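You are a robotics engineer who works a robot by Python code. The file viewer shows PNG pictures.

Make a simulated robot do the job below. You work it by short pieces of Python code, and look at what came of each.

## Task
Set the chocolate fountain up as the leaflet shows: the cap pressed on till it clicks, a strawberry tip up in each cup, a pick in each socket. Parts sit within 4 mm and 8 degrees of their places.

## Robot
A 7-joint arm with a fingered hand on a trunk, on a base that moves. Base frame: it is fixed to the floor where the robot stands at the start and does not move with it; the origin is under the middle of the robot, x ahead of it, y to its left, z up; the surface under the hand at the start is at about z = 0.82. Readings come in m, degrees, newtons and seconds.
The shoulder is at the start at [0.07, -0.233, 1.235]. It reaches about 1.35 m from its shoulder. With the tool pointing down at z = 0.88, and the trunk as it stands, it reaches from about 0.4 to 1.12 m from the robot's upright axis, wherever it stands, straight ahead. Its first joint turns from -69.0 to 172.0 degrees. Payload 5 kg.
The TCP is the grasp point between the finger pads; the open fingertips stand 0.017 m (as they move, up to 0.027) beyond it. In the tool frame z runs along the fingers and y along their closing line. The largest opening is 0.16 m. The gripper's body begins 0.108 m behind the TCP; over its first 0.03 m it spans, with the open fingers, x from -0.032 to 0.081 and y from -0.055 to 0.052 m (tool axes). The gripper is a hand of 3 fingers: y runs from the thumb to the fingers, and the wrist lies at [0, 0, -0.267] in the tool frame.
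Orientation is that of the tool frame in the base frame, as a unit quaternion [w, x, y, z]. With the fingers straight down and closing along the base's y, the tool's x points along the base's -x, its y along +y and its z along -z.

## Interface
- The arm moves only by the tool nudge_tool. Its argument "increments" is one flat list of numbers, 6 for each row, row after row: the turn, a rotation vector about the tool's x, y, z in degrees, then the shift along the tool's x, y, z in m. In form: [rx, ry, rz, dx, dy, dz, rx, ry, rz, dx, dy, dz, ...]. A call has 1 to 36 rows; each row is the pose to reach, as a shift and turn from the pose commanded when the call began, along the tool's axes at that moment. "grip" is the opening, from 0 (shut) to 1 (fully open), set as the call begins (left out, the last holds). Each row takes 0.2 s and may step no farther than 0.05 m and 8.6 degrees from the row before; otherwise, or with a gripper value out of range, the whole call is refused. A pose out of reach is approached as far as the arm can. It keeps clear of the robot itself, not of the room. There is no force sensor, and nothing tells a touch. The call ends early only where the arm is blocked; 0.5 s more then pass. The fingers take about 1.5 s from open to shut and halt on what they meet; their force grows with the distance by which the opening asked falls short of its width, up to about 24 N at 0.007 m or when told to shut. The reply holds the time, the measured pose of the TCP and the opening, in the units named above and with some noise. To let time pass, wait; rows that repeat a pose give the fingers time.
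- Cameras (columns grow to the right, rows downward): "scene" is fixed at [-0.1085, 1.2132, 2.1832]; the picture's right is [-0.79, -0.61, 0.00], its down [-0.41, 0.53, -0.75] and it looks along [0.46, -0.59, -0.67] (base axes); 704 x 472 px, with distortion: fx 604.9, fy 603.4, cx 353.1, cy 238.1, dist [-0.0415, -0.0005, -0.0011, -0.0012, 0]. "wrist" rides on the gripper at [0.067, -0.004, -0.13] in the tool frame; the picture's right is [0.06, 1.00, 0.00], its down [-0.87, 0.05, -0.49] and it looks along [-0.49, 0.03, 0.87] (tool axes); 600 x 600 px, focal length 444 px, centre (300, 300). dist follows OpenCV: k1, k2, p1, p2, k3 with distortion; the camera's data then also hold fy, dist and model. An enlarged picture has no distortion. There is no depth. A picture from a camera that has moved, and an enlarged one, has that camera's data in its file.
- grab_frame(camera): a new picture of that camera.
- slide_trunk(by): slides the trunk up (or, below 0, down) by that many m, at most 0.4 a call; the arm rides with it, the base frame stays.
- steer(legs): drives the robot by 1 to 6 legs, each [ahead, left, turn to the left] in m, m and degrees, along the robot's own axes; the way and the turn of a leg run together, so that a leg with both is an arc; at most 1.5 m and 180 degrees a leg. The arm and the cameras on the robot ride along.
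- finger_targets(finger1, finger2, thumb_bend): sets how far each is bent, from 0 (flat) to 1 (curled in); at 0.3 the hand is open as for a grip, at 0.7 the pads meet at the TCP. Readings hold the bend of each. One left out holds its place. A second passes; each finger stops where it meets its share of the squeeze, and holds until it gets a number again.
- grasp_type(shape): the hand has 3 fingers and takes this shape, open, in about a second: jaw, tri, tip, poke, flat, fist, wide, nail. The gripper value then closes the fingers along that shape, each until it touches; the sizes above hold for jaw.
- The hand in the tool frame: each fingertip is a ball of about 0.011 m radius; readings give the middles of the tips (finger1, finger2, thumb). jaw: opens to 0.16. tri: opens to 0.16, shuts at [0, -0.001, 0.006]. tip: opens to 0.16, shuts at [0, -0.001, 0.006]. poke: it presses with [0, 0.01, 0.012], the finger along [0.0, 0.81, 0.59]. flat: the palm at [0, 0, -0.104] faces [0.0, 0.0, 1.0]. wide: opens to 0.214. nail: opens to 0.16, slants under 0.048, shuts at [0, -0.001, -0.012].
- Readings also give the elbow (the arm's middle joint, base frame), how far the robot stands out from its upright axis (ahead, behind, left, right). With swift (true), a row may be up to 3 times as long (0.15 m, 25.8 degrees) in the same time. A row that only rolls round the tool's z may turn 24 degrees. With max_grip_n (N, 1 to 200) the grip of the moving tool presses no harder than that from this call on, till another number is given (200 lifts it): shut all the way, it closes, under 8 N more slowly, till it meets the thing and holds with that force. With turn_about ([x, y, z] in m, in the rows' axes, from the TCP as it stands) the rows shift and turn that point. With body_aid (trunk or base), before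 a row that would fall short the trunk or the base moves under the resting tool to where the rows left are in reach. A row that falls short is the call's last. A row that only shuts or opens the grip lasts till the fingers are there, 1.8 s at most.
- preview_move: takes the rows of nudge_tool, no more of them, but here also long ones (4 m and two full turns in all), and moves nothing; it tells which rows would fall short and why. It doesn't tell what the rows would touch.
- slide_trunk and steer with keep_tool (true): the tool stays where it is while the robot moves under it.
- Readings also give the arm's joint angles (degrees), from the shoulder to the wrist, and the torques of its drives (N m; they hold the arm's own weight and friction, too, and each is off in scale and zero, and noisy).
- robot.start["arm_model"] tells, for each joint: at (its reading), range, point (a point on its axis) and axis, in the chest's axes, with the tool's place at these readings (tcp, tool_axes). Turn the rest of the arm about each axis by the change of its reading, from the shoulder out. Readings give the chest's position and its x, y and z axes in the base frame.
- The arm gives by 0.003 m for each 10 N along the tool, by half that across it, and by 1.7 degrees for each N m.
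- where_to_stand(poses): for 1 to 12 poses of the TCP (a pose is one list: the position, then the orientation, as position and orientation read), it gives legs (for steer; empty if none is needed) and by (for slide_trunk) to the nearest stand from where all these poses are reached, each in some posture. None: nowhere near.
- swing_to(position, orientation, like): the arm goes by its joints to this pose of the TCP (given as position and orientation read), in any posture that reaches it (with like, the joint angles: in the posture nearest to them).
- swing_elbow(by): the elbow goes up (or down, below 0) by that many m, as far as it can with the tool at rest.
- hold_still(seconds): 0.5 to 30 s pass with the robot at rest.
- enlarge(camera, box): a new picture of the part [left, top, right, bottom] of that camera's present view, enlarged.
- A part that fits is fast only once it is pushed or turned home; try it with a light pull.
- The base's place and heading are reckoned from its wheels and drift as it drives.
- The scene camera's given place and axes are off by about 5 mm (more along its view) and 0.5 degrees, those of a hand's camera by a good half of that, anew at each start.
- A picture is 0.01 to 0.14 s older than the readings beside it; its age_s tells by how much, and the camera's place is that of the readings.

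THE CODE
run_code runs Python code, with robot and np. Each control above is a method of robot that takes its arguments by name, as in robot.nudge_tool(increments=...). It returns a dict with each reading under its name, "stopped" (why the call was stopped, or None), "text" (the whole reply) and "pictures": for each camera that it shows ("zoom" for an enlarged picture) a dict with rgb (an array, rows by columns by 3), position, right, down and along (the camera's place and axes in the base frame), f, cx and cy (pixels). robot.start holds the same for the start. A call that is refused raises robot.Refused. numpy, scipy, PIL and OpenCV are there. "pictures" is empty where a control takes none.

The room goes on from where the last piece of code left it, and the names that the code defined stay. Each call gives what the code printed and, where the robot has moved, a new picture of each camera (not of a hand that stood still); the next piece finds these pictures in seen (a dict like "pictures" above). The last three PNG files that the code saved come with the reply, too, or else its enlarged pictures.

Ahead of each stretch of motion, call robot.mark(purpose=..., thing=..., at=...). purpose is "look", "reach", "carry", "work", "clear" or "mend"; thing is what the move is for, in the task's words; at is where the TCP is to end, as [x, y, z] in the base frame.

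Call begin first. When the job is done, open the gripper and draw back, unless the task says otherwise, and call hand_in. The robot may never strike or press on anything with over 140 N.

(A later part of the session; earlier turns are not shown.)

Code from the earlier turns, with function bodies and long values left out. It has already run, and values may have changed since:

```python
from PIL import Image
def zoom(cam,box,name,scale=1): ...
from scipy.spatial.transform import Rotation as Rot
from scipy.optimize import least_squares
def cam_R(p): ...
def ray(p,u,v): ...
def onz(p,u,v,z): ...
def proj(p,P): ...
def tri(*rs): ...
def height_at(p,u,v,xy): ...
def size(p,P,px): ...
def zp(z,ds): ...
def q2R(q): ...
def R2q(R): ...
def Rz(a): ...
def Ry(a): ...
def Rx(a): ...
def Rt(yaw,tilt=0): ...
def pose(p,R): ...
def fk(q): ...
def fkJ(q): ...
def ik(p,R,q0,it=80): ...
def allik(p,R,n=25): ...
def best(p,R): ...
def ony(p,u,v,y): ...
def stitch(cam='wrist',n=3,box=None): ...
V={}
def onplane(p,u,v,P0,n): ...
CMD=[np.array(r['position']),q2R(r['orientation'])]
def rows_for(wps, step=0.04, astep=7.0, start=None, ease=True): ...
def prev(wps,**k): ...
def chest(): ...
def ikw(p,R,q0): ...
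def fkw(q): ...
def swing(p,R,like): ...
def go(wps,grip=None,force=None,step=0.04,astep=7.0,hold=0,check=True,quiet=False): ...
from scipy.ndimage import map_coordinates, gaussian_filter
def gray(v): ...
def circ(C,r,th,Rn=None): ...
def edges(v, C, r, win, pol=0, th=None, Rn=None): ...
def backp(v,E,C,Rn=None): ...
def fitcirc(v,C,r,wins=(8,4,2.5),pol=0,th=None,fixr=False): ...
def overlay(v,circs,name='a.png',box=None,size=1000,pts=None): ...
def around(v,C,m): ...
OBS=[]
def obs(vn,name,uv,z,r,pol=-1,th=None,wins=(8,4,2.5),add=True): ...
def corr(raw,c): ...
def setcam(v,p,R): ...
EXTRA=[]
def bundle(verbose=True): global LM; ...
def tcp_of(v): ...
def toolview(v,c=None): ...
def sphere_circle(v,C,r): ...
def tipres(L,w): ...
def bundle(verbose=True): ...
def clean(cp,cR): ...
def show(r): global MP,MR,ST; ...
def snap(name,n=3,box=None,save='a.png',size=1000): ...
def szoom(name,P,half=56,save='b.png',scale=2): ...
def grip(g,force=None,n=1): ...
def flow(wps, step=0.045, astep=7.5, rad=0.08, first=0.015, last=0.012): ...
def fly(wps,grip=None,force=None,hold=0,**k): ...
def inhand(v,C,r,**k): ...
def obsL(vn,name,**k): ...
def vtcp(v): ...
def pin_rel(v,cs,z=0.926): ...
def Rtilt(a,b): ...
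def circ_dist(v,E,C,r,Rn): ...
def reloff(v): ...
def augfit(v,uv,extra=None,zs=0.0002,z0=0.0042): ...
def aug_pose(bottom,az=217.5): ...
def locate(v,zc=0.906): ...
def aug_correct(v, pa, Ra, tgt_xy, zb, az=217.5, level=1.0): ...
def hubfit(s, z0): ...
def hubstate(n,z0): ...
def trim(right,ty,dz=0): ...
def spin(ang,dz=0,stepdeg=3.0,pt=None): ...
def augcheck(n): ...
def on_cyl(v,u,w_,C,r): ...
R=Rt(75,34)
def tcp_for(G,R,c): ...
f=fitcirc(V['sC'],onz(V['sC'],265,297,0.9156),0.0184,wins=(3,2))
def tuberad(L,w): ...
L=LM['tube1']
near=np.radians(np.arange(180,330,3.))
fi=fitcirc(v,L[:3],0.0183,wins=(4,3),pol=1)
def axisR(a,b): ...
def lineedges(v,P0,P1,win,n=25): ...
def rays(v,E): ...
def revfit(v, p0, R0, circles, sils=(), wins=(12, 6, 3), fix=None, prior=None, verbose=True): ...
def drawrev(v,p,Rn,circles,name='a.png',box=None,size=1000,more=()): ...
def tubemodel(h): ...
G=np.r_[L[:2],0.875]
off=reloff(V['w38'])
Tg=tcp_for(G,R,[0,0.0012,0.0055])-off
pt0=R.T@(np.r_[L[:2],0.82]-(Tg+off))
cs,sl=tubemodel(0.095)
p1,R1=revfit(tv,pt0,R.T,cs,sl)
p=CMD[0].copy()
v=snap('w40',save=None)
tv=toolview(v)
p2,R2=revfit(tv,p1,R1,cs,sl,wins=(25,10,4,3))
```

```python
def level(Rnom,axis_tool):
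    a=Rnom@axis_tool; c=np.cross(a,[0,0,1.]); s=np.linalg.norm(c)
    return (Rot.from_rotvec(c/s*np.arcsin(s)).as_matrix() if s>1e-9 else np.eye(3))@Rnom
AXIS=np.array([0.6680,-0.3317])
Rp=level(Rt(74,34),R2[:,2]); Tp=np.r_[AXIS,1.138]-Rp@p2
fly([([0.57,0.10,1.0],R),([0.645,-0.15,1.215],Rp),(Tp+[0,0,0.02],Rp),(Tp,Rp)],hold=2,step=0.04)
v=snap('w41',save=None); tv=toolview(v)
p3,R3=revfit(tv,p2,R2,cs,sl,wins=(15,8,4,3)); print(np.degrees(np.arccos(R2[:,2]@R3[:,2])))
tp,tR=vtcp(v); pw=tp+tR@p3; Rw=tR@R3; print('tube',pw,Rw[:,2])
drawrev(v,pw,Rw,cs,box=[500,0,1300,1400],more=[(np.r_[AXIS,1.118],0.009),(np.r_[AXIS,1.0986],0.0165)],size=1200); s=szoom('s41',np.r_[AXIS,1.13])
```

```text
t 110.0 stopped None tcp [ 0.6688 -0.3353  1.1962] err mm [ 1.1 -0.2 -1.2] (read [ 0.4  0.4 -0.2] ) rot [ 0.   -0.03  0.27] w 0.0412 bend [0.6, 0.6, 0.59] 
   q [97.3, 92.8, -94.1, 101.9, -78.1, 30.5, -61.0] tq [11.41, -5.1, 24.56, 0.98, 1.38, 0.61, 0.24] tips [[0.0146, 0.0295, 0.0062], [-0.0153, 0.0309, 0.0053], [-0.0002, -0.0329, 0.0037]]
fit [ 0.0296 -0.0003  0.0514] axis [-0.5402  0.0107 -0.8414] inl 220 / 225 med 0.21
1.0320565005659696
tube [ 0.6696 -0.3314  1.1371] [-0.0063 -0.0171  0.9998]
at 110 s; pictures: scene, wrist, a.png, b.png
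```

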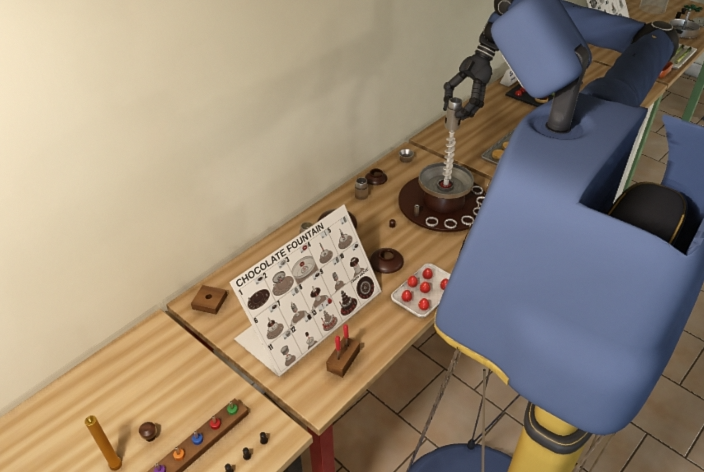

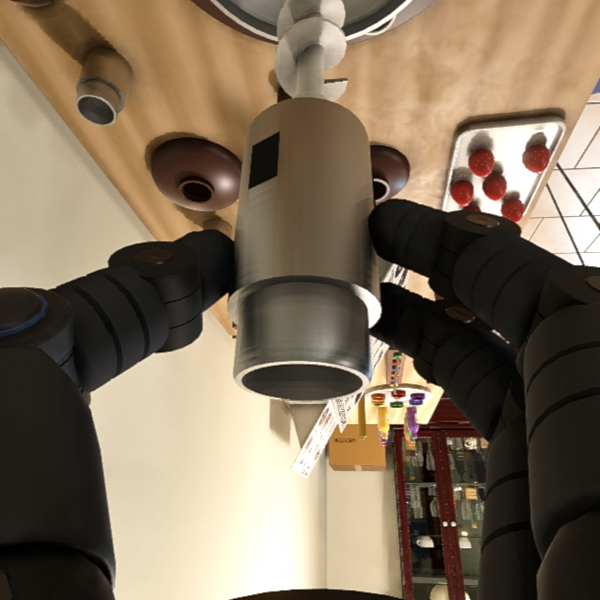

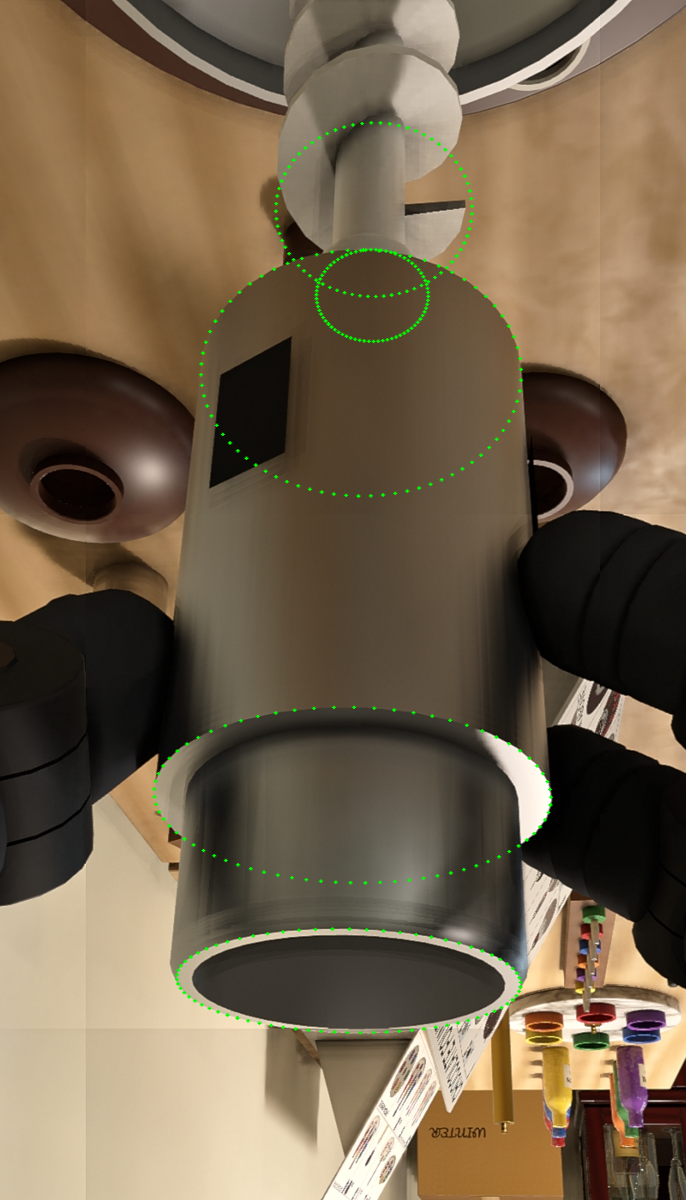

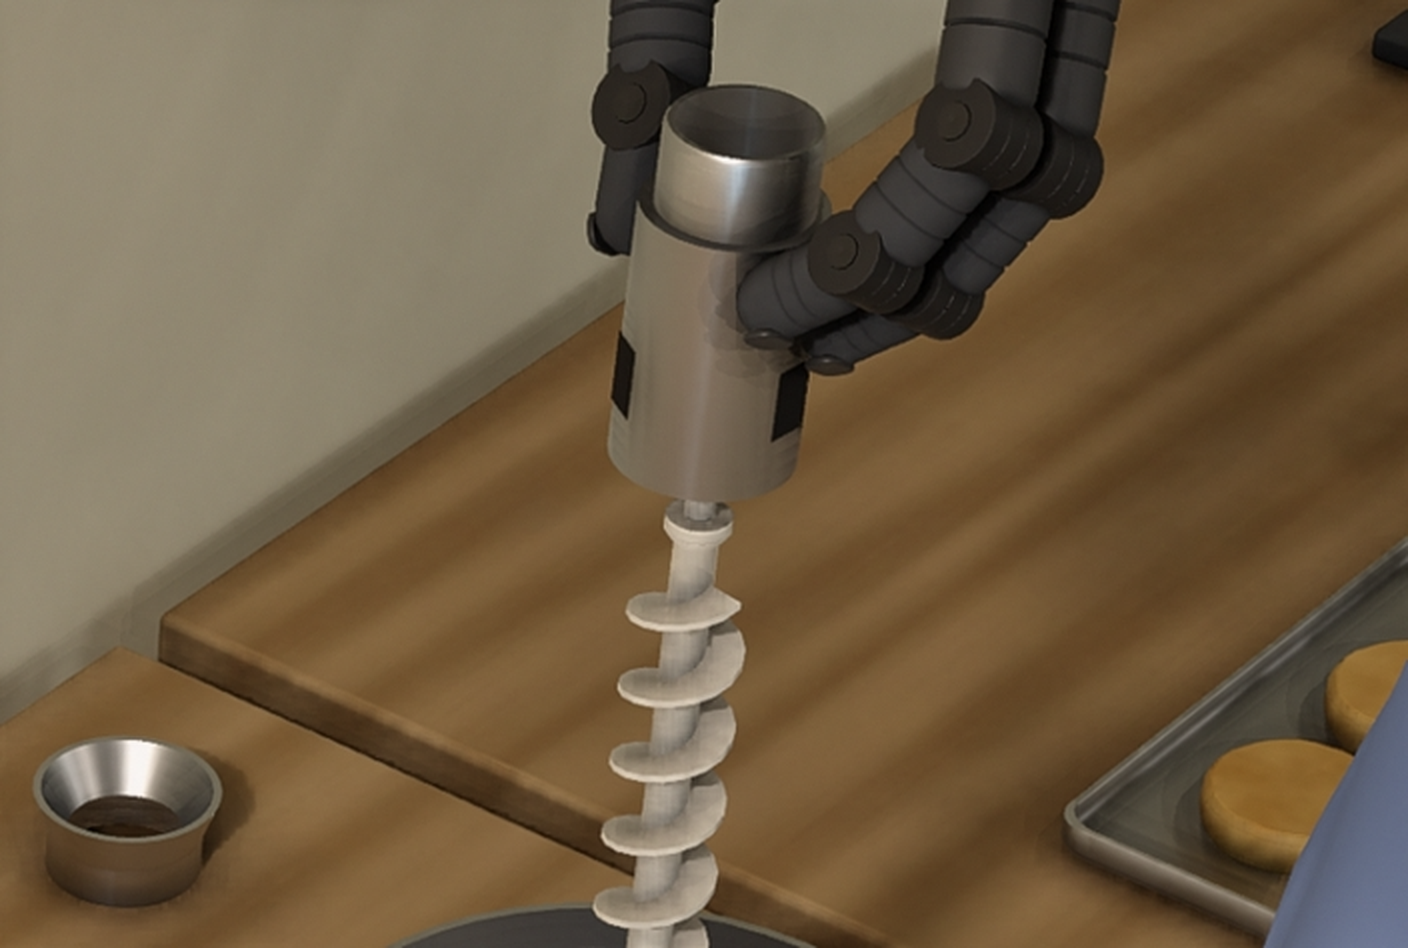

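```python
def correct(v,pin,Rin,tgt,lead=0.0):
    # commanded pose that puts the held part upright with its origin at tgt (frame of view v)
    tp,tR=vtcp(v); ax_=Ry(-lead)@Rin[:,2]
    tR2=level(tR,ax_); dR=tR2@tR.T; tp2=np.array(tgt)-tR2@pin
    return v['cmd'][0]+(tp2-tp),dR@v['cmd'][1]
print(Ry(-0.3)@R3[:,2])
Tn,Rn_=correct(V['w41'],p3,R3,[0.6684,-0.3318,1.12],lead=0.3)
go([(Tn,Rn_,0.01),(Tn+[0,0,-0.085],Rn_,0.015)],hold=1)
v=snap('w42',save=None); tv=toolview(v)
p4,R4=revfit(tv,p3,R3,cs,sl,wins=(15,8,4,3)); print(np.degrees(np.arccos(R4[:,2]@R3[:,2])))
tp,tR=vtcp(v); pw=tp+tR@p4; Rw=tR@R4; print('tube',pw,Rw[:,2])
drawrev(v,pw,Rw,cs,box=[500,0,1300,1400],more=[(pw+Rw[:,2]*(1.13-pw[2]),0.0035)],size=1200); s=szoom('s42',np.r_[AXIS,1.06])
```

```text
[-0.5358  0.0107 -0.8443]
t 112.7 stopped None tcp [ 0.6679 -0.335   1.0943] err mm [ 1.  -0.8 -1.2] (read [-0.2 -0.1 -0.3] ) rot [ 0.18 -0.07 -0.26] w 0.0407 bend [0.6, 0.6, 0.59] 
   q [89.1, 92.1, -98.6, 101.3, -66.2, 27.3, -61.4] tq [11.9, 2.65, 24.46, 1.64, 1.28, 0.56, 0.24] tips [[0.0152, 0.0303, 0.0068], [-0.0153, 0.0309, 0.0053], [-0.0002, -0.0329, 0.0037]]
fit [ 0.0288 -0.0005  0.053 ] axis [-0.5438  0.0217 -0.839 ] inl 137 / 172 med 0.71
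0.6746426500367415
tube [ 0.6689 -0.3309  1.0341] [-0.0087  0.0092  0.9999]
at 113 s; pictures: scene, wrist, a.png, b.png
```

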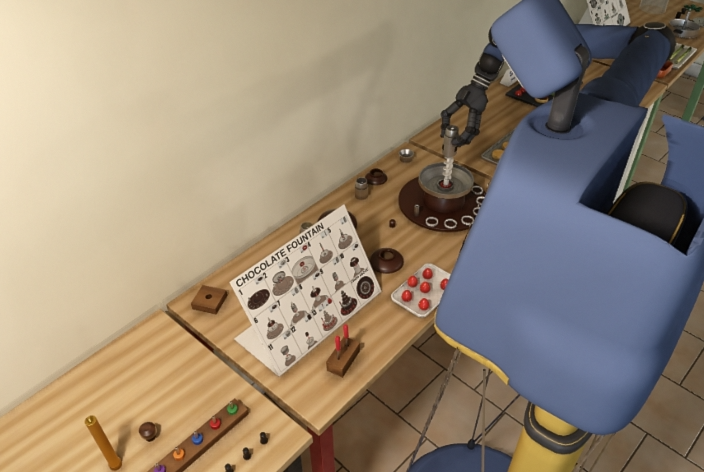

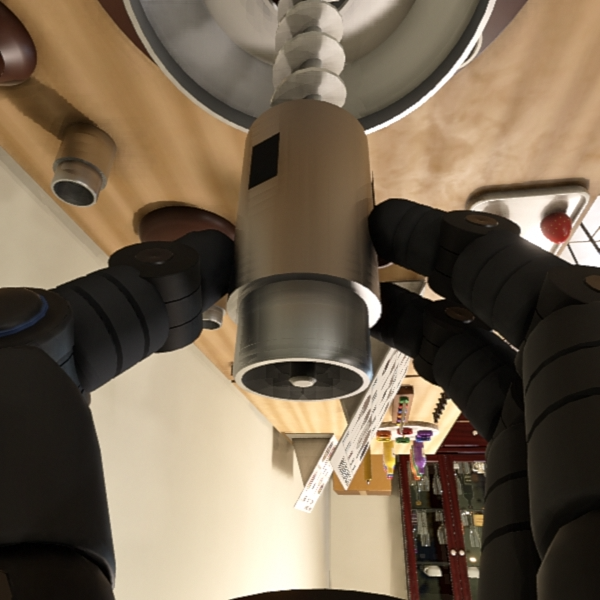

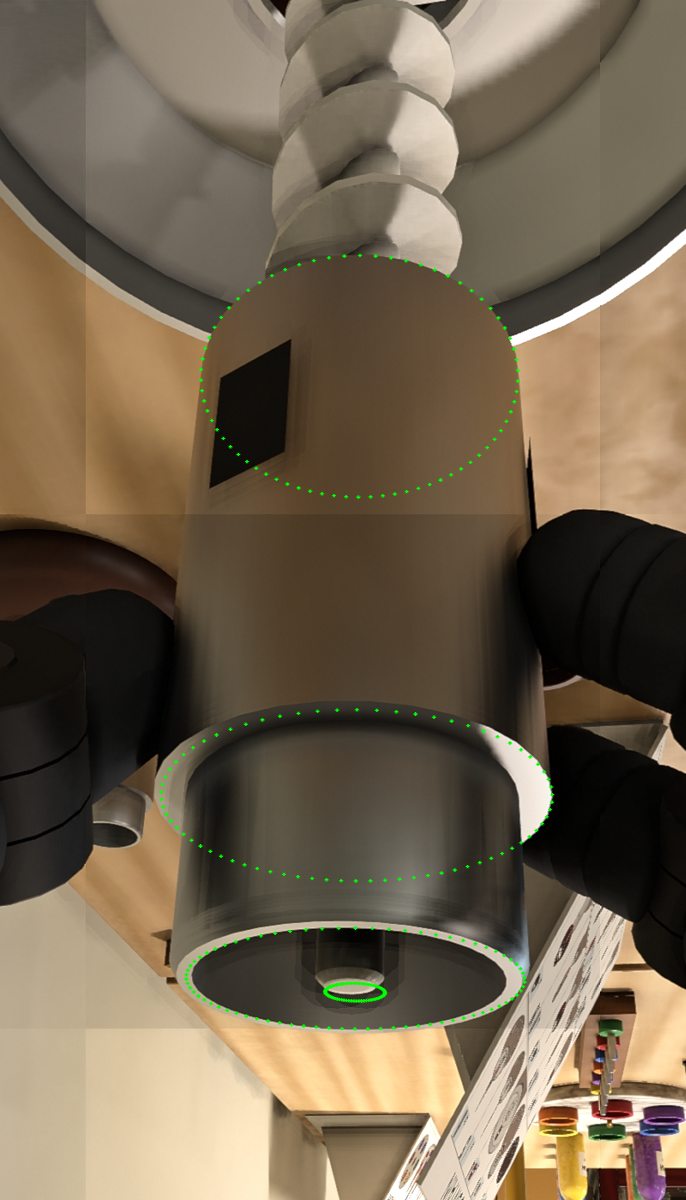

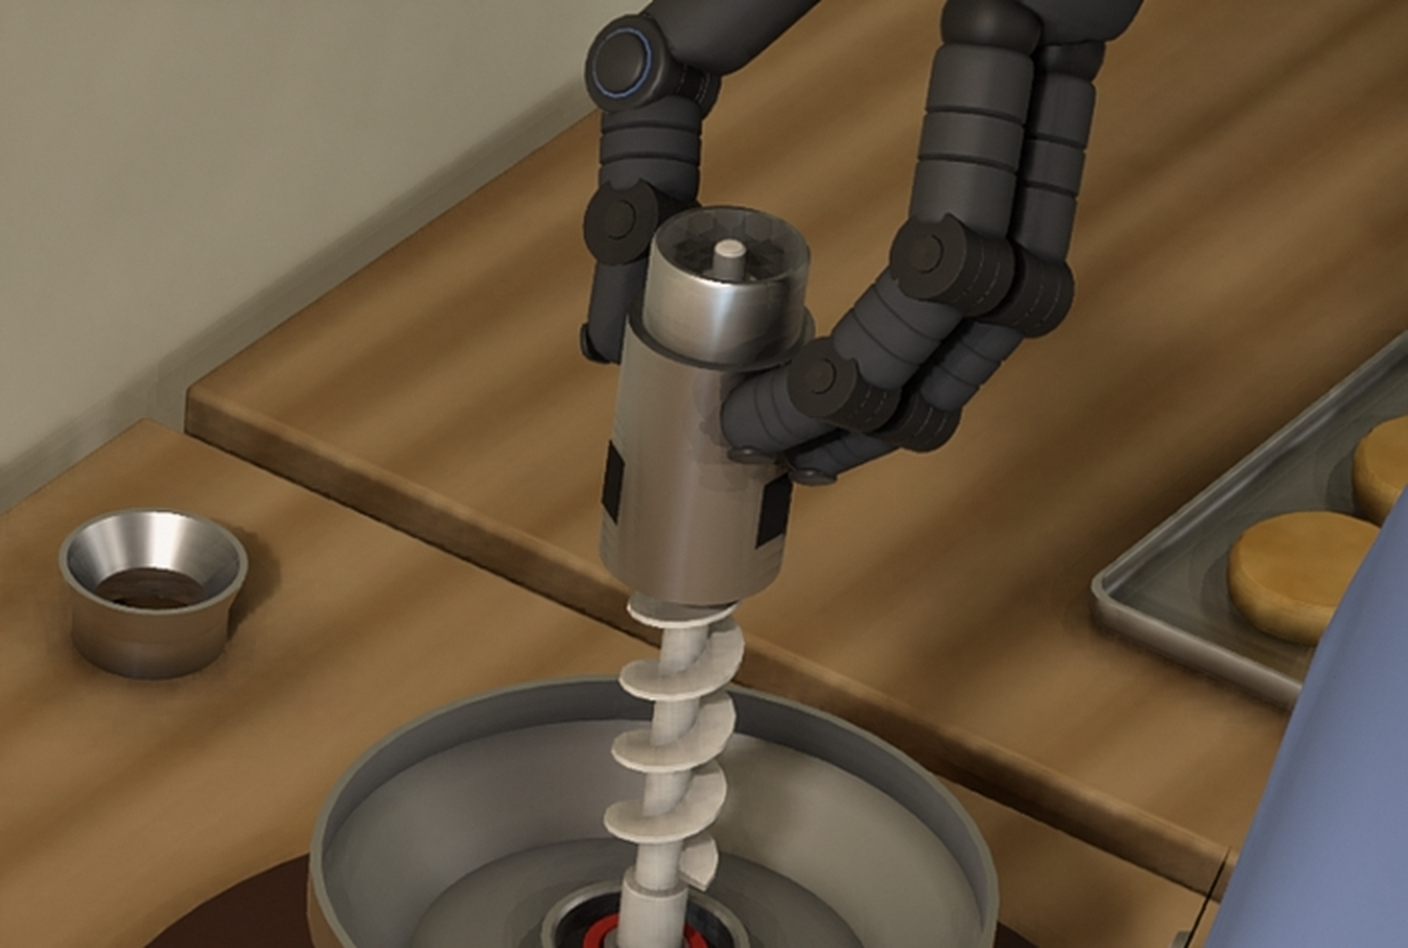

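```python
def tubemodel(h): return [(h,0.0197,(-75,75),-1),(h,0.0179,'all',1),(h-0.023,0.0245,'near',0),(0,0.0245,(-65,65),0)],[(0.004,h-0.028,0.0245)]
cs,sl=tubemodel(0.095)
p4,R4=revfit(tv,p3,R3,cs,sl,wins=(14,8,4,3)); print(np.degrees(np.arccos(R4[:,2]@R3[:,2])))
pw=tp+tR@p4; Rw=tR@R4; print('tube',pw,Rw[:,2])
Tn,Rn_=correct(V['w42'],p4,R4,[0.6684,-0.3318,pw[2]],lead=0.3); print(Tn-CMD[0],np.degrees(Rot.from_matrix(Rn_@CMD[1].T).as_rotvec()))
```

```text
fit [ 0.0286 -0.0004  0.0521] axis [-0.5214  0.0115 -0.8532] inl 296 / 296 med 0.25
1.2751989199391691
tube [ 0.6688 -0.3311  1.035 ] [-0.0064 -0.0192  0.9998]
[0.0001 0.0008 0.0001] [-1.3869  0.4514 -0.    ]
at 113 s; pictures: none, as the robot has not moved
```

```python
Tn,Rn_=correct(V['w42'],p4,R4,[0.6684,-0.3318,pw[2]],lead=0.4)
go([(Tn,Rn_,0.01),(Tn+[0,0,-0.035],Rn_,0.009),(Tn+[0,0,-0.123],Rn_,0.018)],force=8,grip=0.0,hold=1)
v=snap('w43',save=None); tv=toolview(v)
p5,R5=revfit(tv,p4,R4,cs,sl,wins=(14,8,4,3)); print(np.degrees(np.arccos(R4[:,2]@R5[:,2])))
tp,tR=vtcp(v); pw=tp+tR@p5; Rw=tR@R5; print('tube',pw,Rw[:,2])
fc=fitcirc(v,np.r_[AXIS,0.906],0.029,wins=(12,6,3),th=np.radians(np.arange(175,335,3.)),fixr=True); print('collar',fc['C'],fc['n'])
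drawrev(v,pw,Rw,cs,box=[500,0,1300,1400],more=[(fc['C'],0.029)],size=1200); s=szoom('s43',np.r_[AXIS,0.96])
```

```text
t 115.3 stopped None tcp [ 0.6672 -0.3328  0.9724] err mm [ 0.2  0.6 -0.1] (read [ 0.8 -0.8 -0. ] ) rot [0.04 0.05 0.16] w 0.0414 bend [0.6, 0.6, 0.59] 
   q [78.9, 87.8, -103.1, 97.4, -53.1, 24.4, -62.9] tq [13.32, 11.94, 22.62, 1.91, 1.34, 0.52, 0.24] tips [[0.0152, 0.0303, 0.0068], [-0.0153, 0.0309, 0.0053], [-0.0007, -0.0332, 0.0052]]
fit [ 0.0279 -0.      0.0526] axis [-0.5099  0.0022 -0.8602] inl 263 / 265 med 0.25
0.9349151310952423
tube [ 0.6673 -0.3297  0.9129] [ 0.0095 -0.0063  0.9999]
collar [ 0.6689 -0.3312  0.906 ] 42
at 115 s; pictures: scene, wrist, a.png, b.png
```

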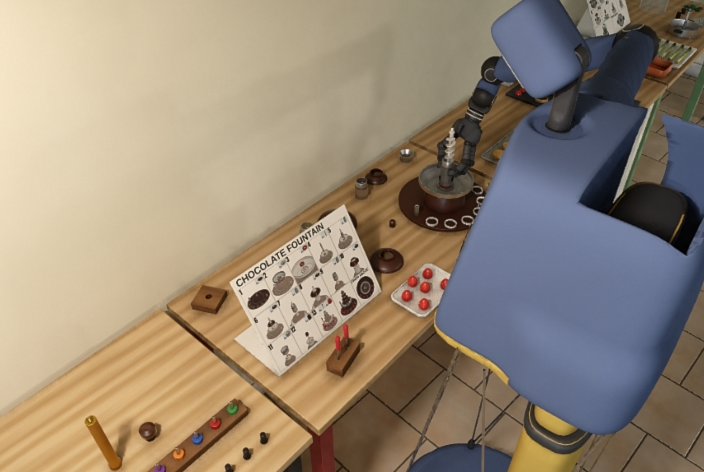

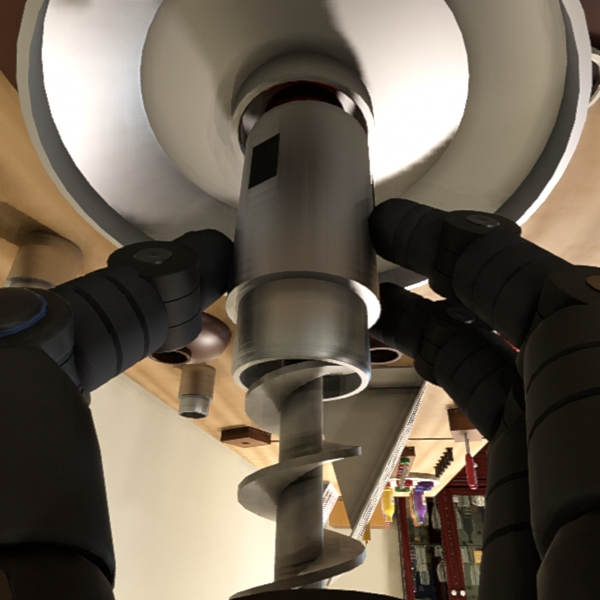

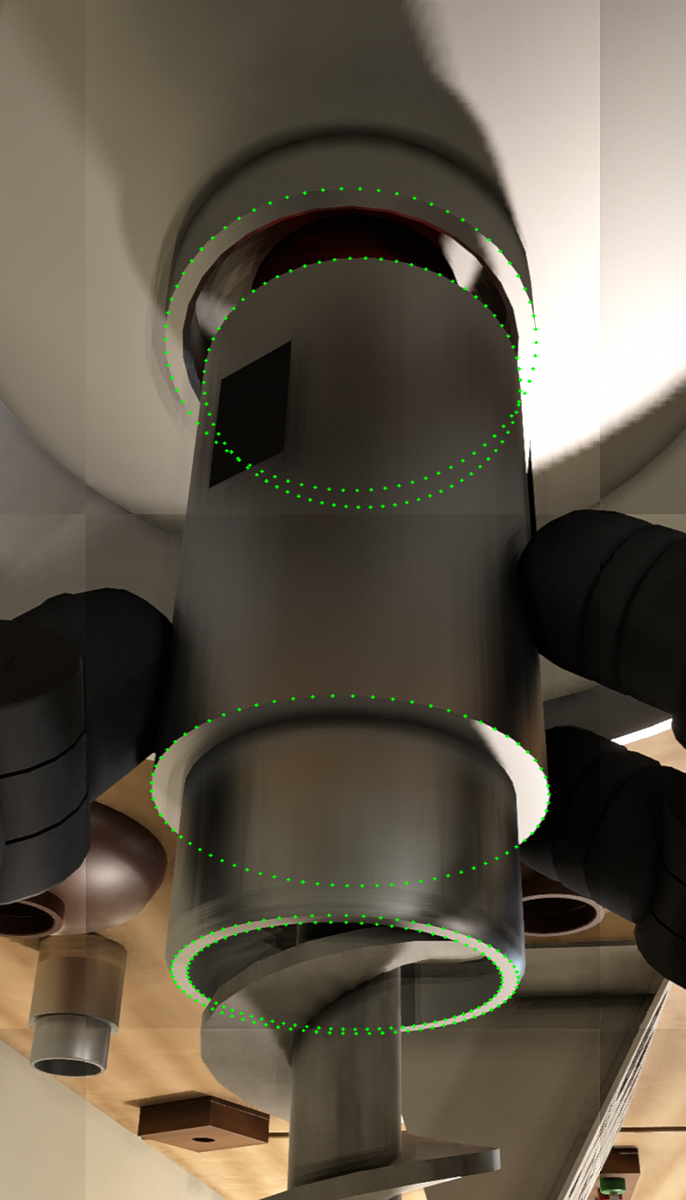

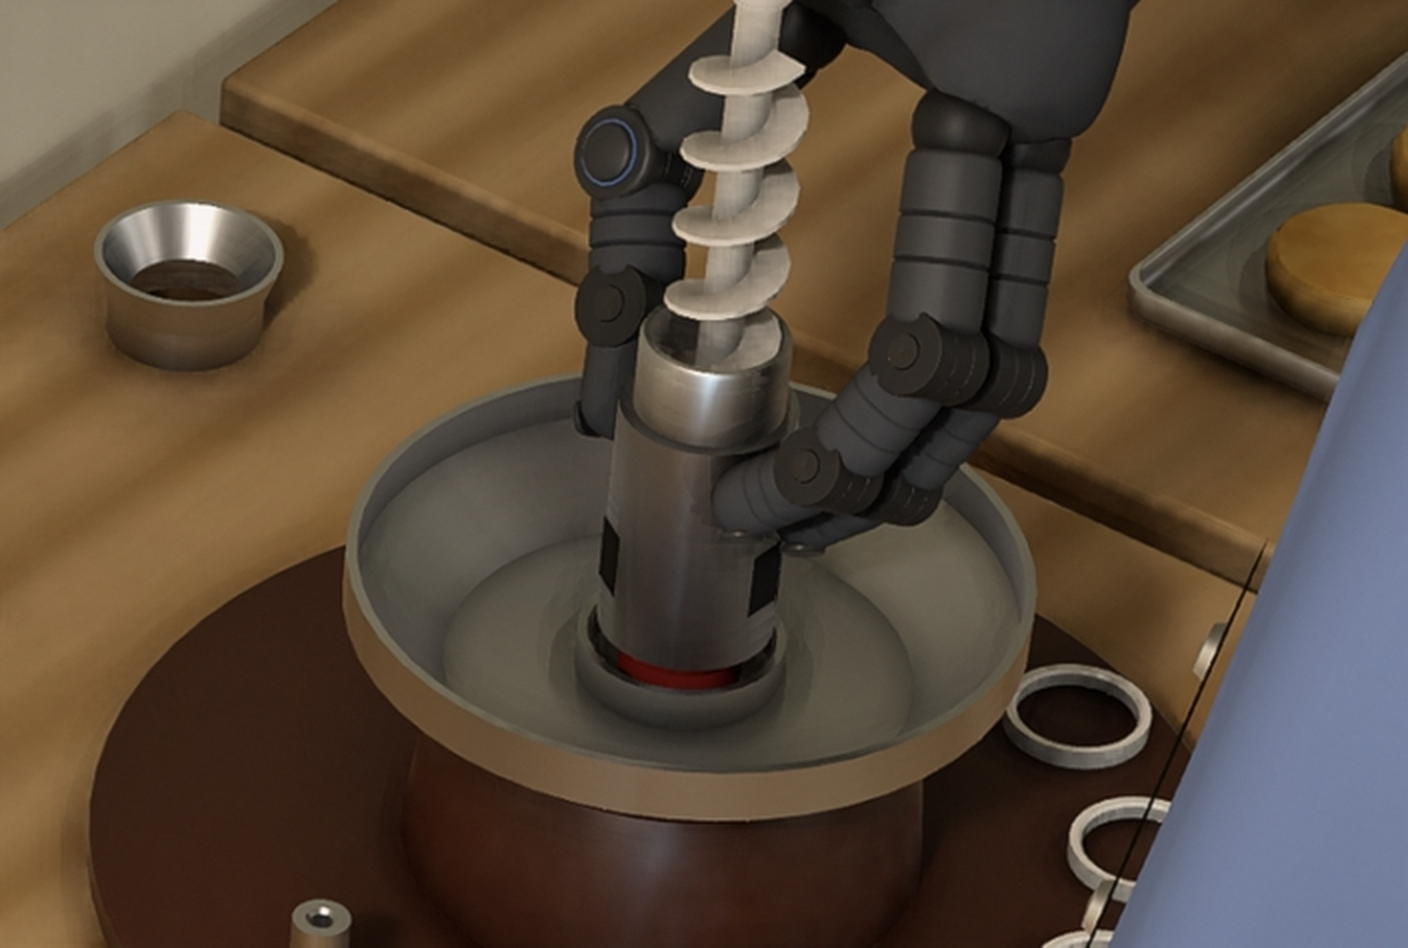

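```python
Tn,Rn_=correct(V['w43'],p5,R5,[0.6686,-0.3309,0.909],lead=0.3)
go([(Tn,Rn_,0.003),(Tn+[0,0,-0.0145],Rn_,0.003)],hold=1)
v=snap('w44',save=None); tv=toolview(v)
p6,R6=revfit(tv,p5,R5,cs[:3],[(0.02,0.067,0.0245)],wins=(14,8,4,3)); print(np.degrees(np.arccos(R6[:,2]@R5[:,2])))
tp,tR=vtcp(v); pw=tp+tR@p6; Rw=tR@R6; print('tube',pw,Rw[:,2])
s=szoom('s44',np.r_[AXIS,0.96],save=None); overlay(s,[(np.r_[AXIS,0.894+0.095],0.0197),(np.r_[AXIS,0.894+0.072],0.0245)],'b.png',box=around(s,np.r_[AXIS,0.95],0.065),size=900);
```

```text
t 117.0 stopped None tcp [ 0.6685 -0.3335  0.9533] err mm [ 0.7  0.4 -0.8] (read [ 1.2  1.  -1.7] ) rot [ 0.11  0.19 -0.08] w 0.0414 bend [0.6, 0.6, 0.59] 
   q [77.3, 87.3, -103.7, 97.0, -50.6, 23.5, -62.8] tq [13.79, 13.15, 22.18, 2.57, 1.1, 0.58, 0.17] tips [[0.0148, 0.0294, 0.0062], [-0.0153, 0.0309, 0.0053], [-0.0007, -0.0332, 0.0052]]
fit [ 0.0282 -0.0002  0.0523] axis [-0.516   0.0047 -0.8566] inl 208 / 209 med 0.24
0.427897948103089
tube [ 0.669  -0.3314  0.8939] [0.0034 0.0113 0.9999]
at 117 s; pictures: scene, wrist, b.png
```

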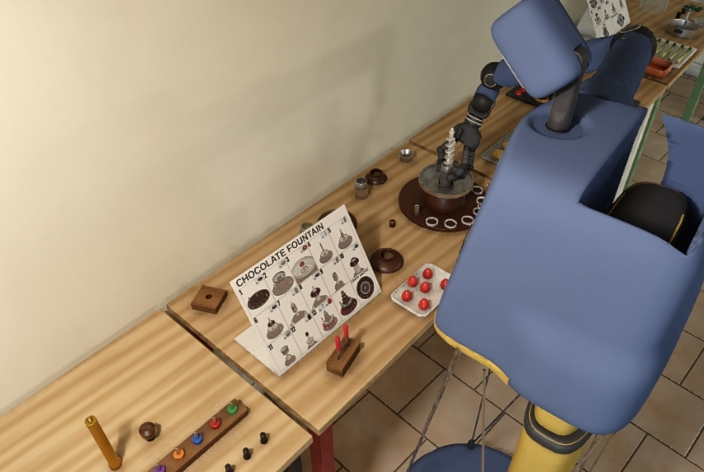

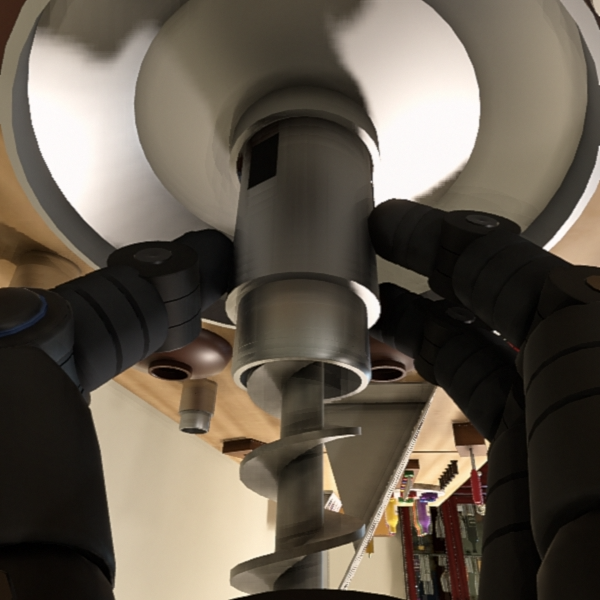

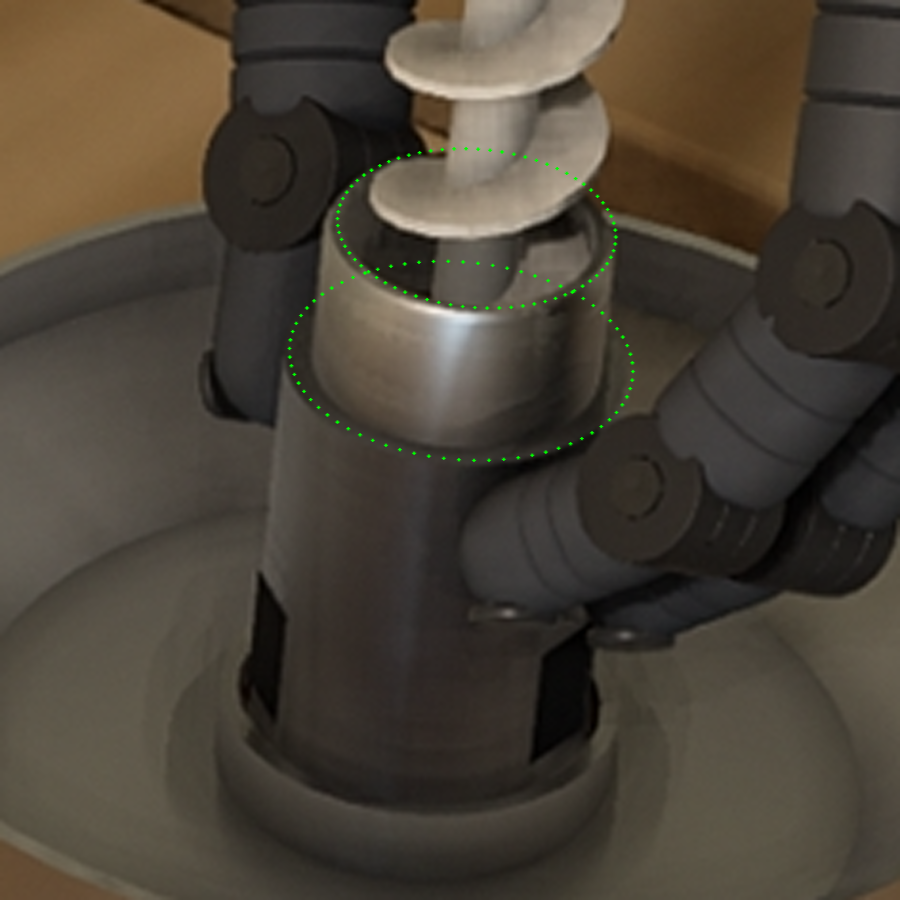

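```python
go([(CMD[0]+[-0.0005,-0.0003,-0.0008],CMD[1])])
robot.mark(purpose='clear',thing='bottom tube',at=[0.65,-0.40,1.06])
go([(CMD[0],CMD[1])],grip=0.5,hold=3)
p=CMD[0].copy(); Rr=CMD[1]
go([(p-0.02*Rr[:,2],Rr,0.02),(p-0.13*Rr[:,2],Rr,0.04)])
v=snap('w45',save=None); s=szoom('s45',np.r_[AXIS,0.99],half=70,save=None)
cst=[(0.095,0.0197,(-75,75),-1),(0.072,0.0245,'near',0)]
pw,Rw=revfit(v,np.r_[AXIS,0.894],np.eye(3),cst,[(0.035,0.067,0.0245)],wins=(10,5,3))
a=drawrev(v,pw,Rw,cst,None,box=[500,0,1300,1400],size=1000); b=overlay(s,[(np.r_[AXIS,0.894+0.095],0.0197),(np.r_[AXIS,0.894+0.072],0.0245)],None,box=[150,0,550,474],size=1000)
Image.fromarray(np.hstack([a[:1000],b[:1000]])).save('a.png')
s=szoom('s46',[0.6586,0.0388,0.84],save=None); M=LM['midneck']
overlay(s,[(M[:3],0.025),(M[:3]-[0,0,0.007],0.025),(np.r_[M[:2],0.82],0.056)],'b.png',box=around(s,M[:3]-[0,0,0.01],0.07),size=1100);
```

```text
t 117.4 stopped None tcp [ 0.667  -0.3344  0.9527] err mm [-0.3 -0.2 -0.6] (read [ 0.3 -0.5  0.5] ) rot [ 0.21  0.15 -0.09] w 0.0414 bend [0.6, 0.6, 0.59] 
   q [77.2, 87.3, -103.7, 96.9, -50.5, 23.5, -62.9] tq [12.25, 13.5, 20.94, 1.42, 0.82, 0.32, 0.14] tips [[0.0148, 0.0294, 0.0062], [-0.0153, 0.0309, 0.0053], [-0.0007, -0.0332, 0.0052]]
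t 119.3 stopped None tcp [ 0.6669 -0.3346  0.9525] err mm [-0.4 -0.4 -0.8] (read [ 0.2 -0.7  0.2] ) rot [ 0.21  0.18 -0.11] w 0.0795 bend [0.5, 0.5, 0.5] 
   q [77.2, 87.3, -103.8, 96.8, -50.5, 23.6, -62.9] tq [13.38, 12.86, 21.87, 1.74, 1.2, 0.44, 0.2] tips [[0.0151, 0.0499, 0.0071], [-0.0152, 0.0512, 0.0059], [0.0003, -0.0521, 0.0048]]
t 120.6 stopped None tcp [ 0.6486 -0.3962  1.0646] err mm [-0.7  1.1 -0.9] (read [-0.3  0.9 -0.9] ) rot [ 0.17  0.03 -0.2 ] w 0.08 bend [0.5, 0.5, 0.5] 
   q [81.8, 92.8, -94.7, 95.4, -66.7, 27.6, -69.0] tq [9.72, 9.43, 23.3, 0.88, 0.98, 0.53, 0.15] tips [[0.0151, 0.0499, 0.0071], [-0.0152, 0.0512, 0.0059], [0.0003, -0.0521, 0.0048]]
fit [ 0.6684 -0.3299  0.8923] axis [0.0015 0.0041 1.    ] inl 121 / 131 med 0.32
at 121 s; pictures: scene, wrist, a.png, b.png
```

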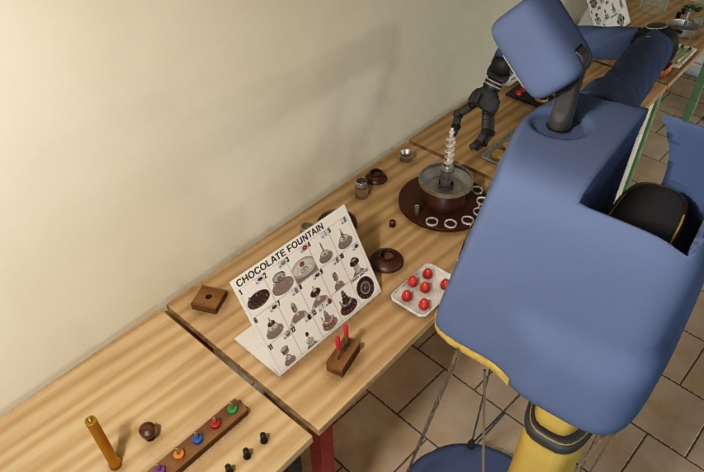

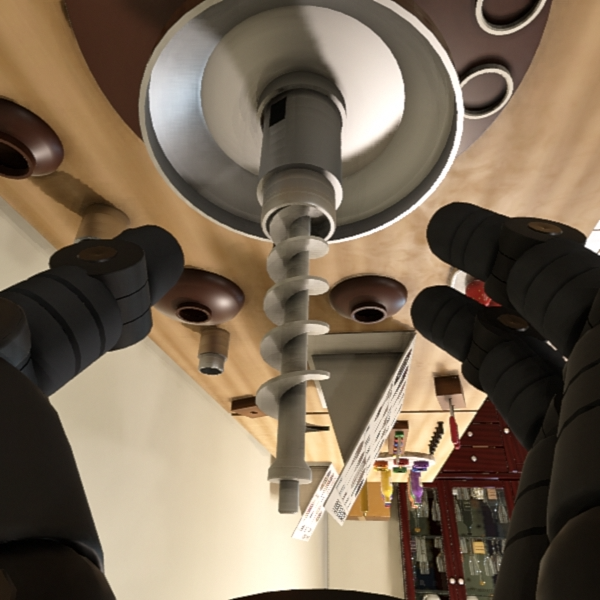

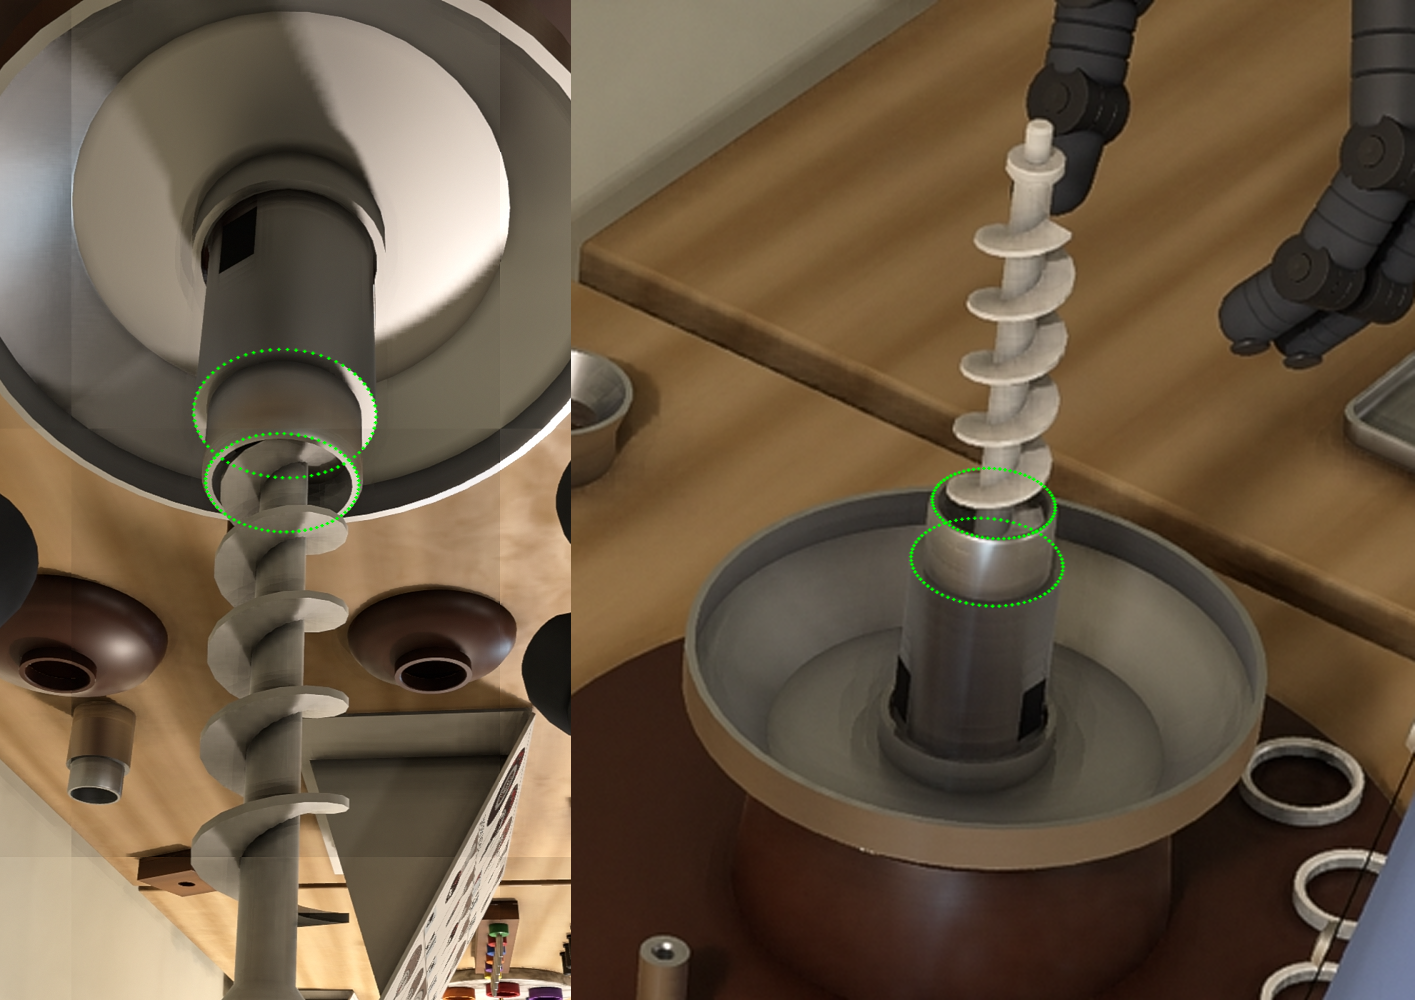

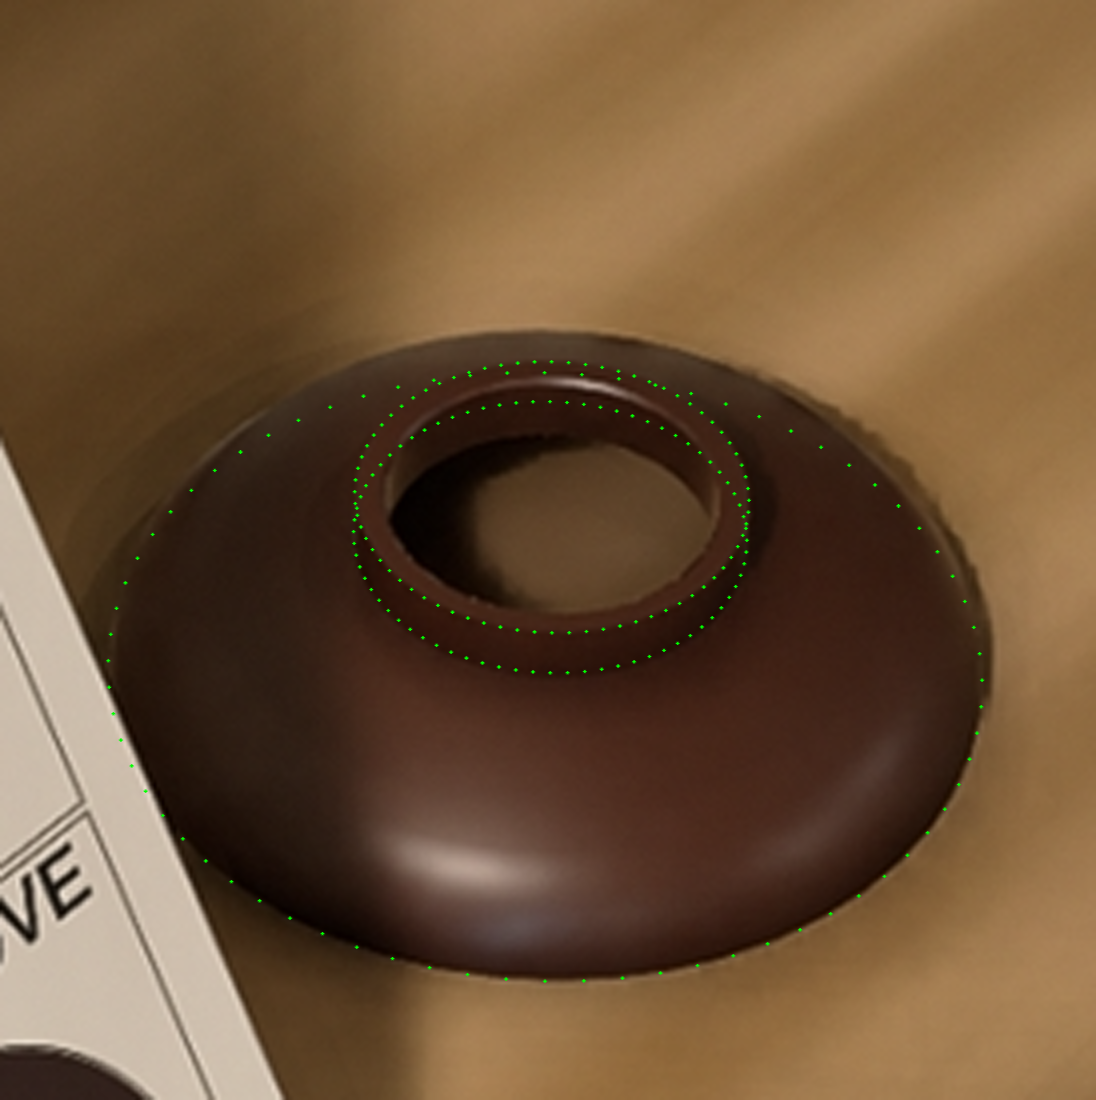

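```python
va=snap('w46',n=1,box=[150,245,260,355],save=None); vb=snap('w47',n=1,box=[315,245,425,355],save=None)
obs('w47','midneck',LM['midneck'][:3],0,0.025,pol=0,wins=(10,4,3),add=False)
big=tri(ray(V['w2'],*[o for o in OBS if o['name']=='bigneck'][0]['uv']),ray(va,(197-150)*600/110,(315-245)*600/110)); print(big)
Bg=big[0]
def prof(C,pts): return [(np.r_[C[:2],0.82+z],r) for r,z in pts]
a=overlay(va,prof(Bg,[(0.025,0.031),(0.025,0.024),(0.07,0)]),None,size=900); b=overlay(vb,prof(LM['midneck'],[(0.025,0.031),(0.025,0.024),(0.056,0)]),None,size=900)
Image.fromarray(np.clip(np.hstack([a,b])*1.4,0,255).astype(np.uint8)).save('a.png')
```

```text
w47 midneck [0.6585 0.0387 0.8509] 0.02503 85 0.32
(array([ 0.8986, -0.0091,  0.8534]), [0.002635117551797221, 0.0026351175517976165])
at 121 s; pictures: a.png
```

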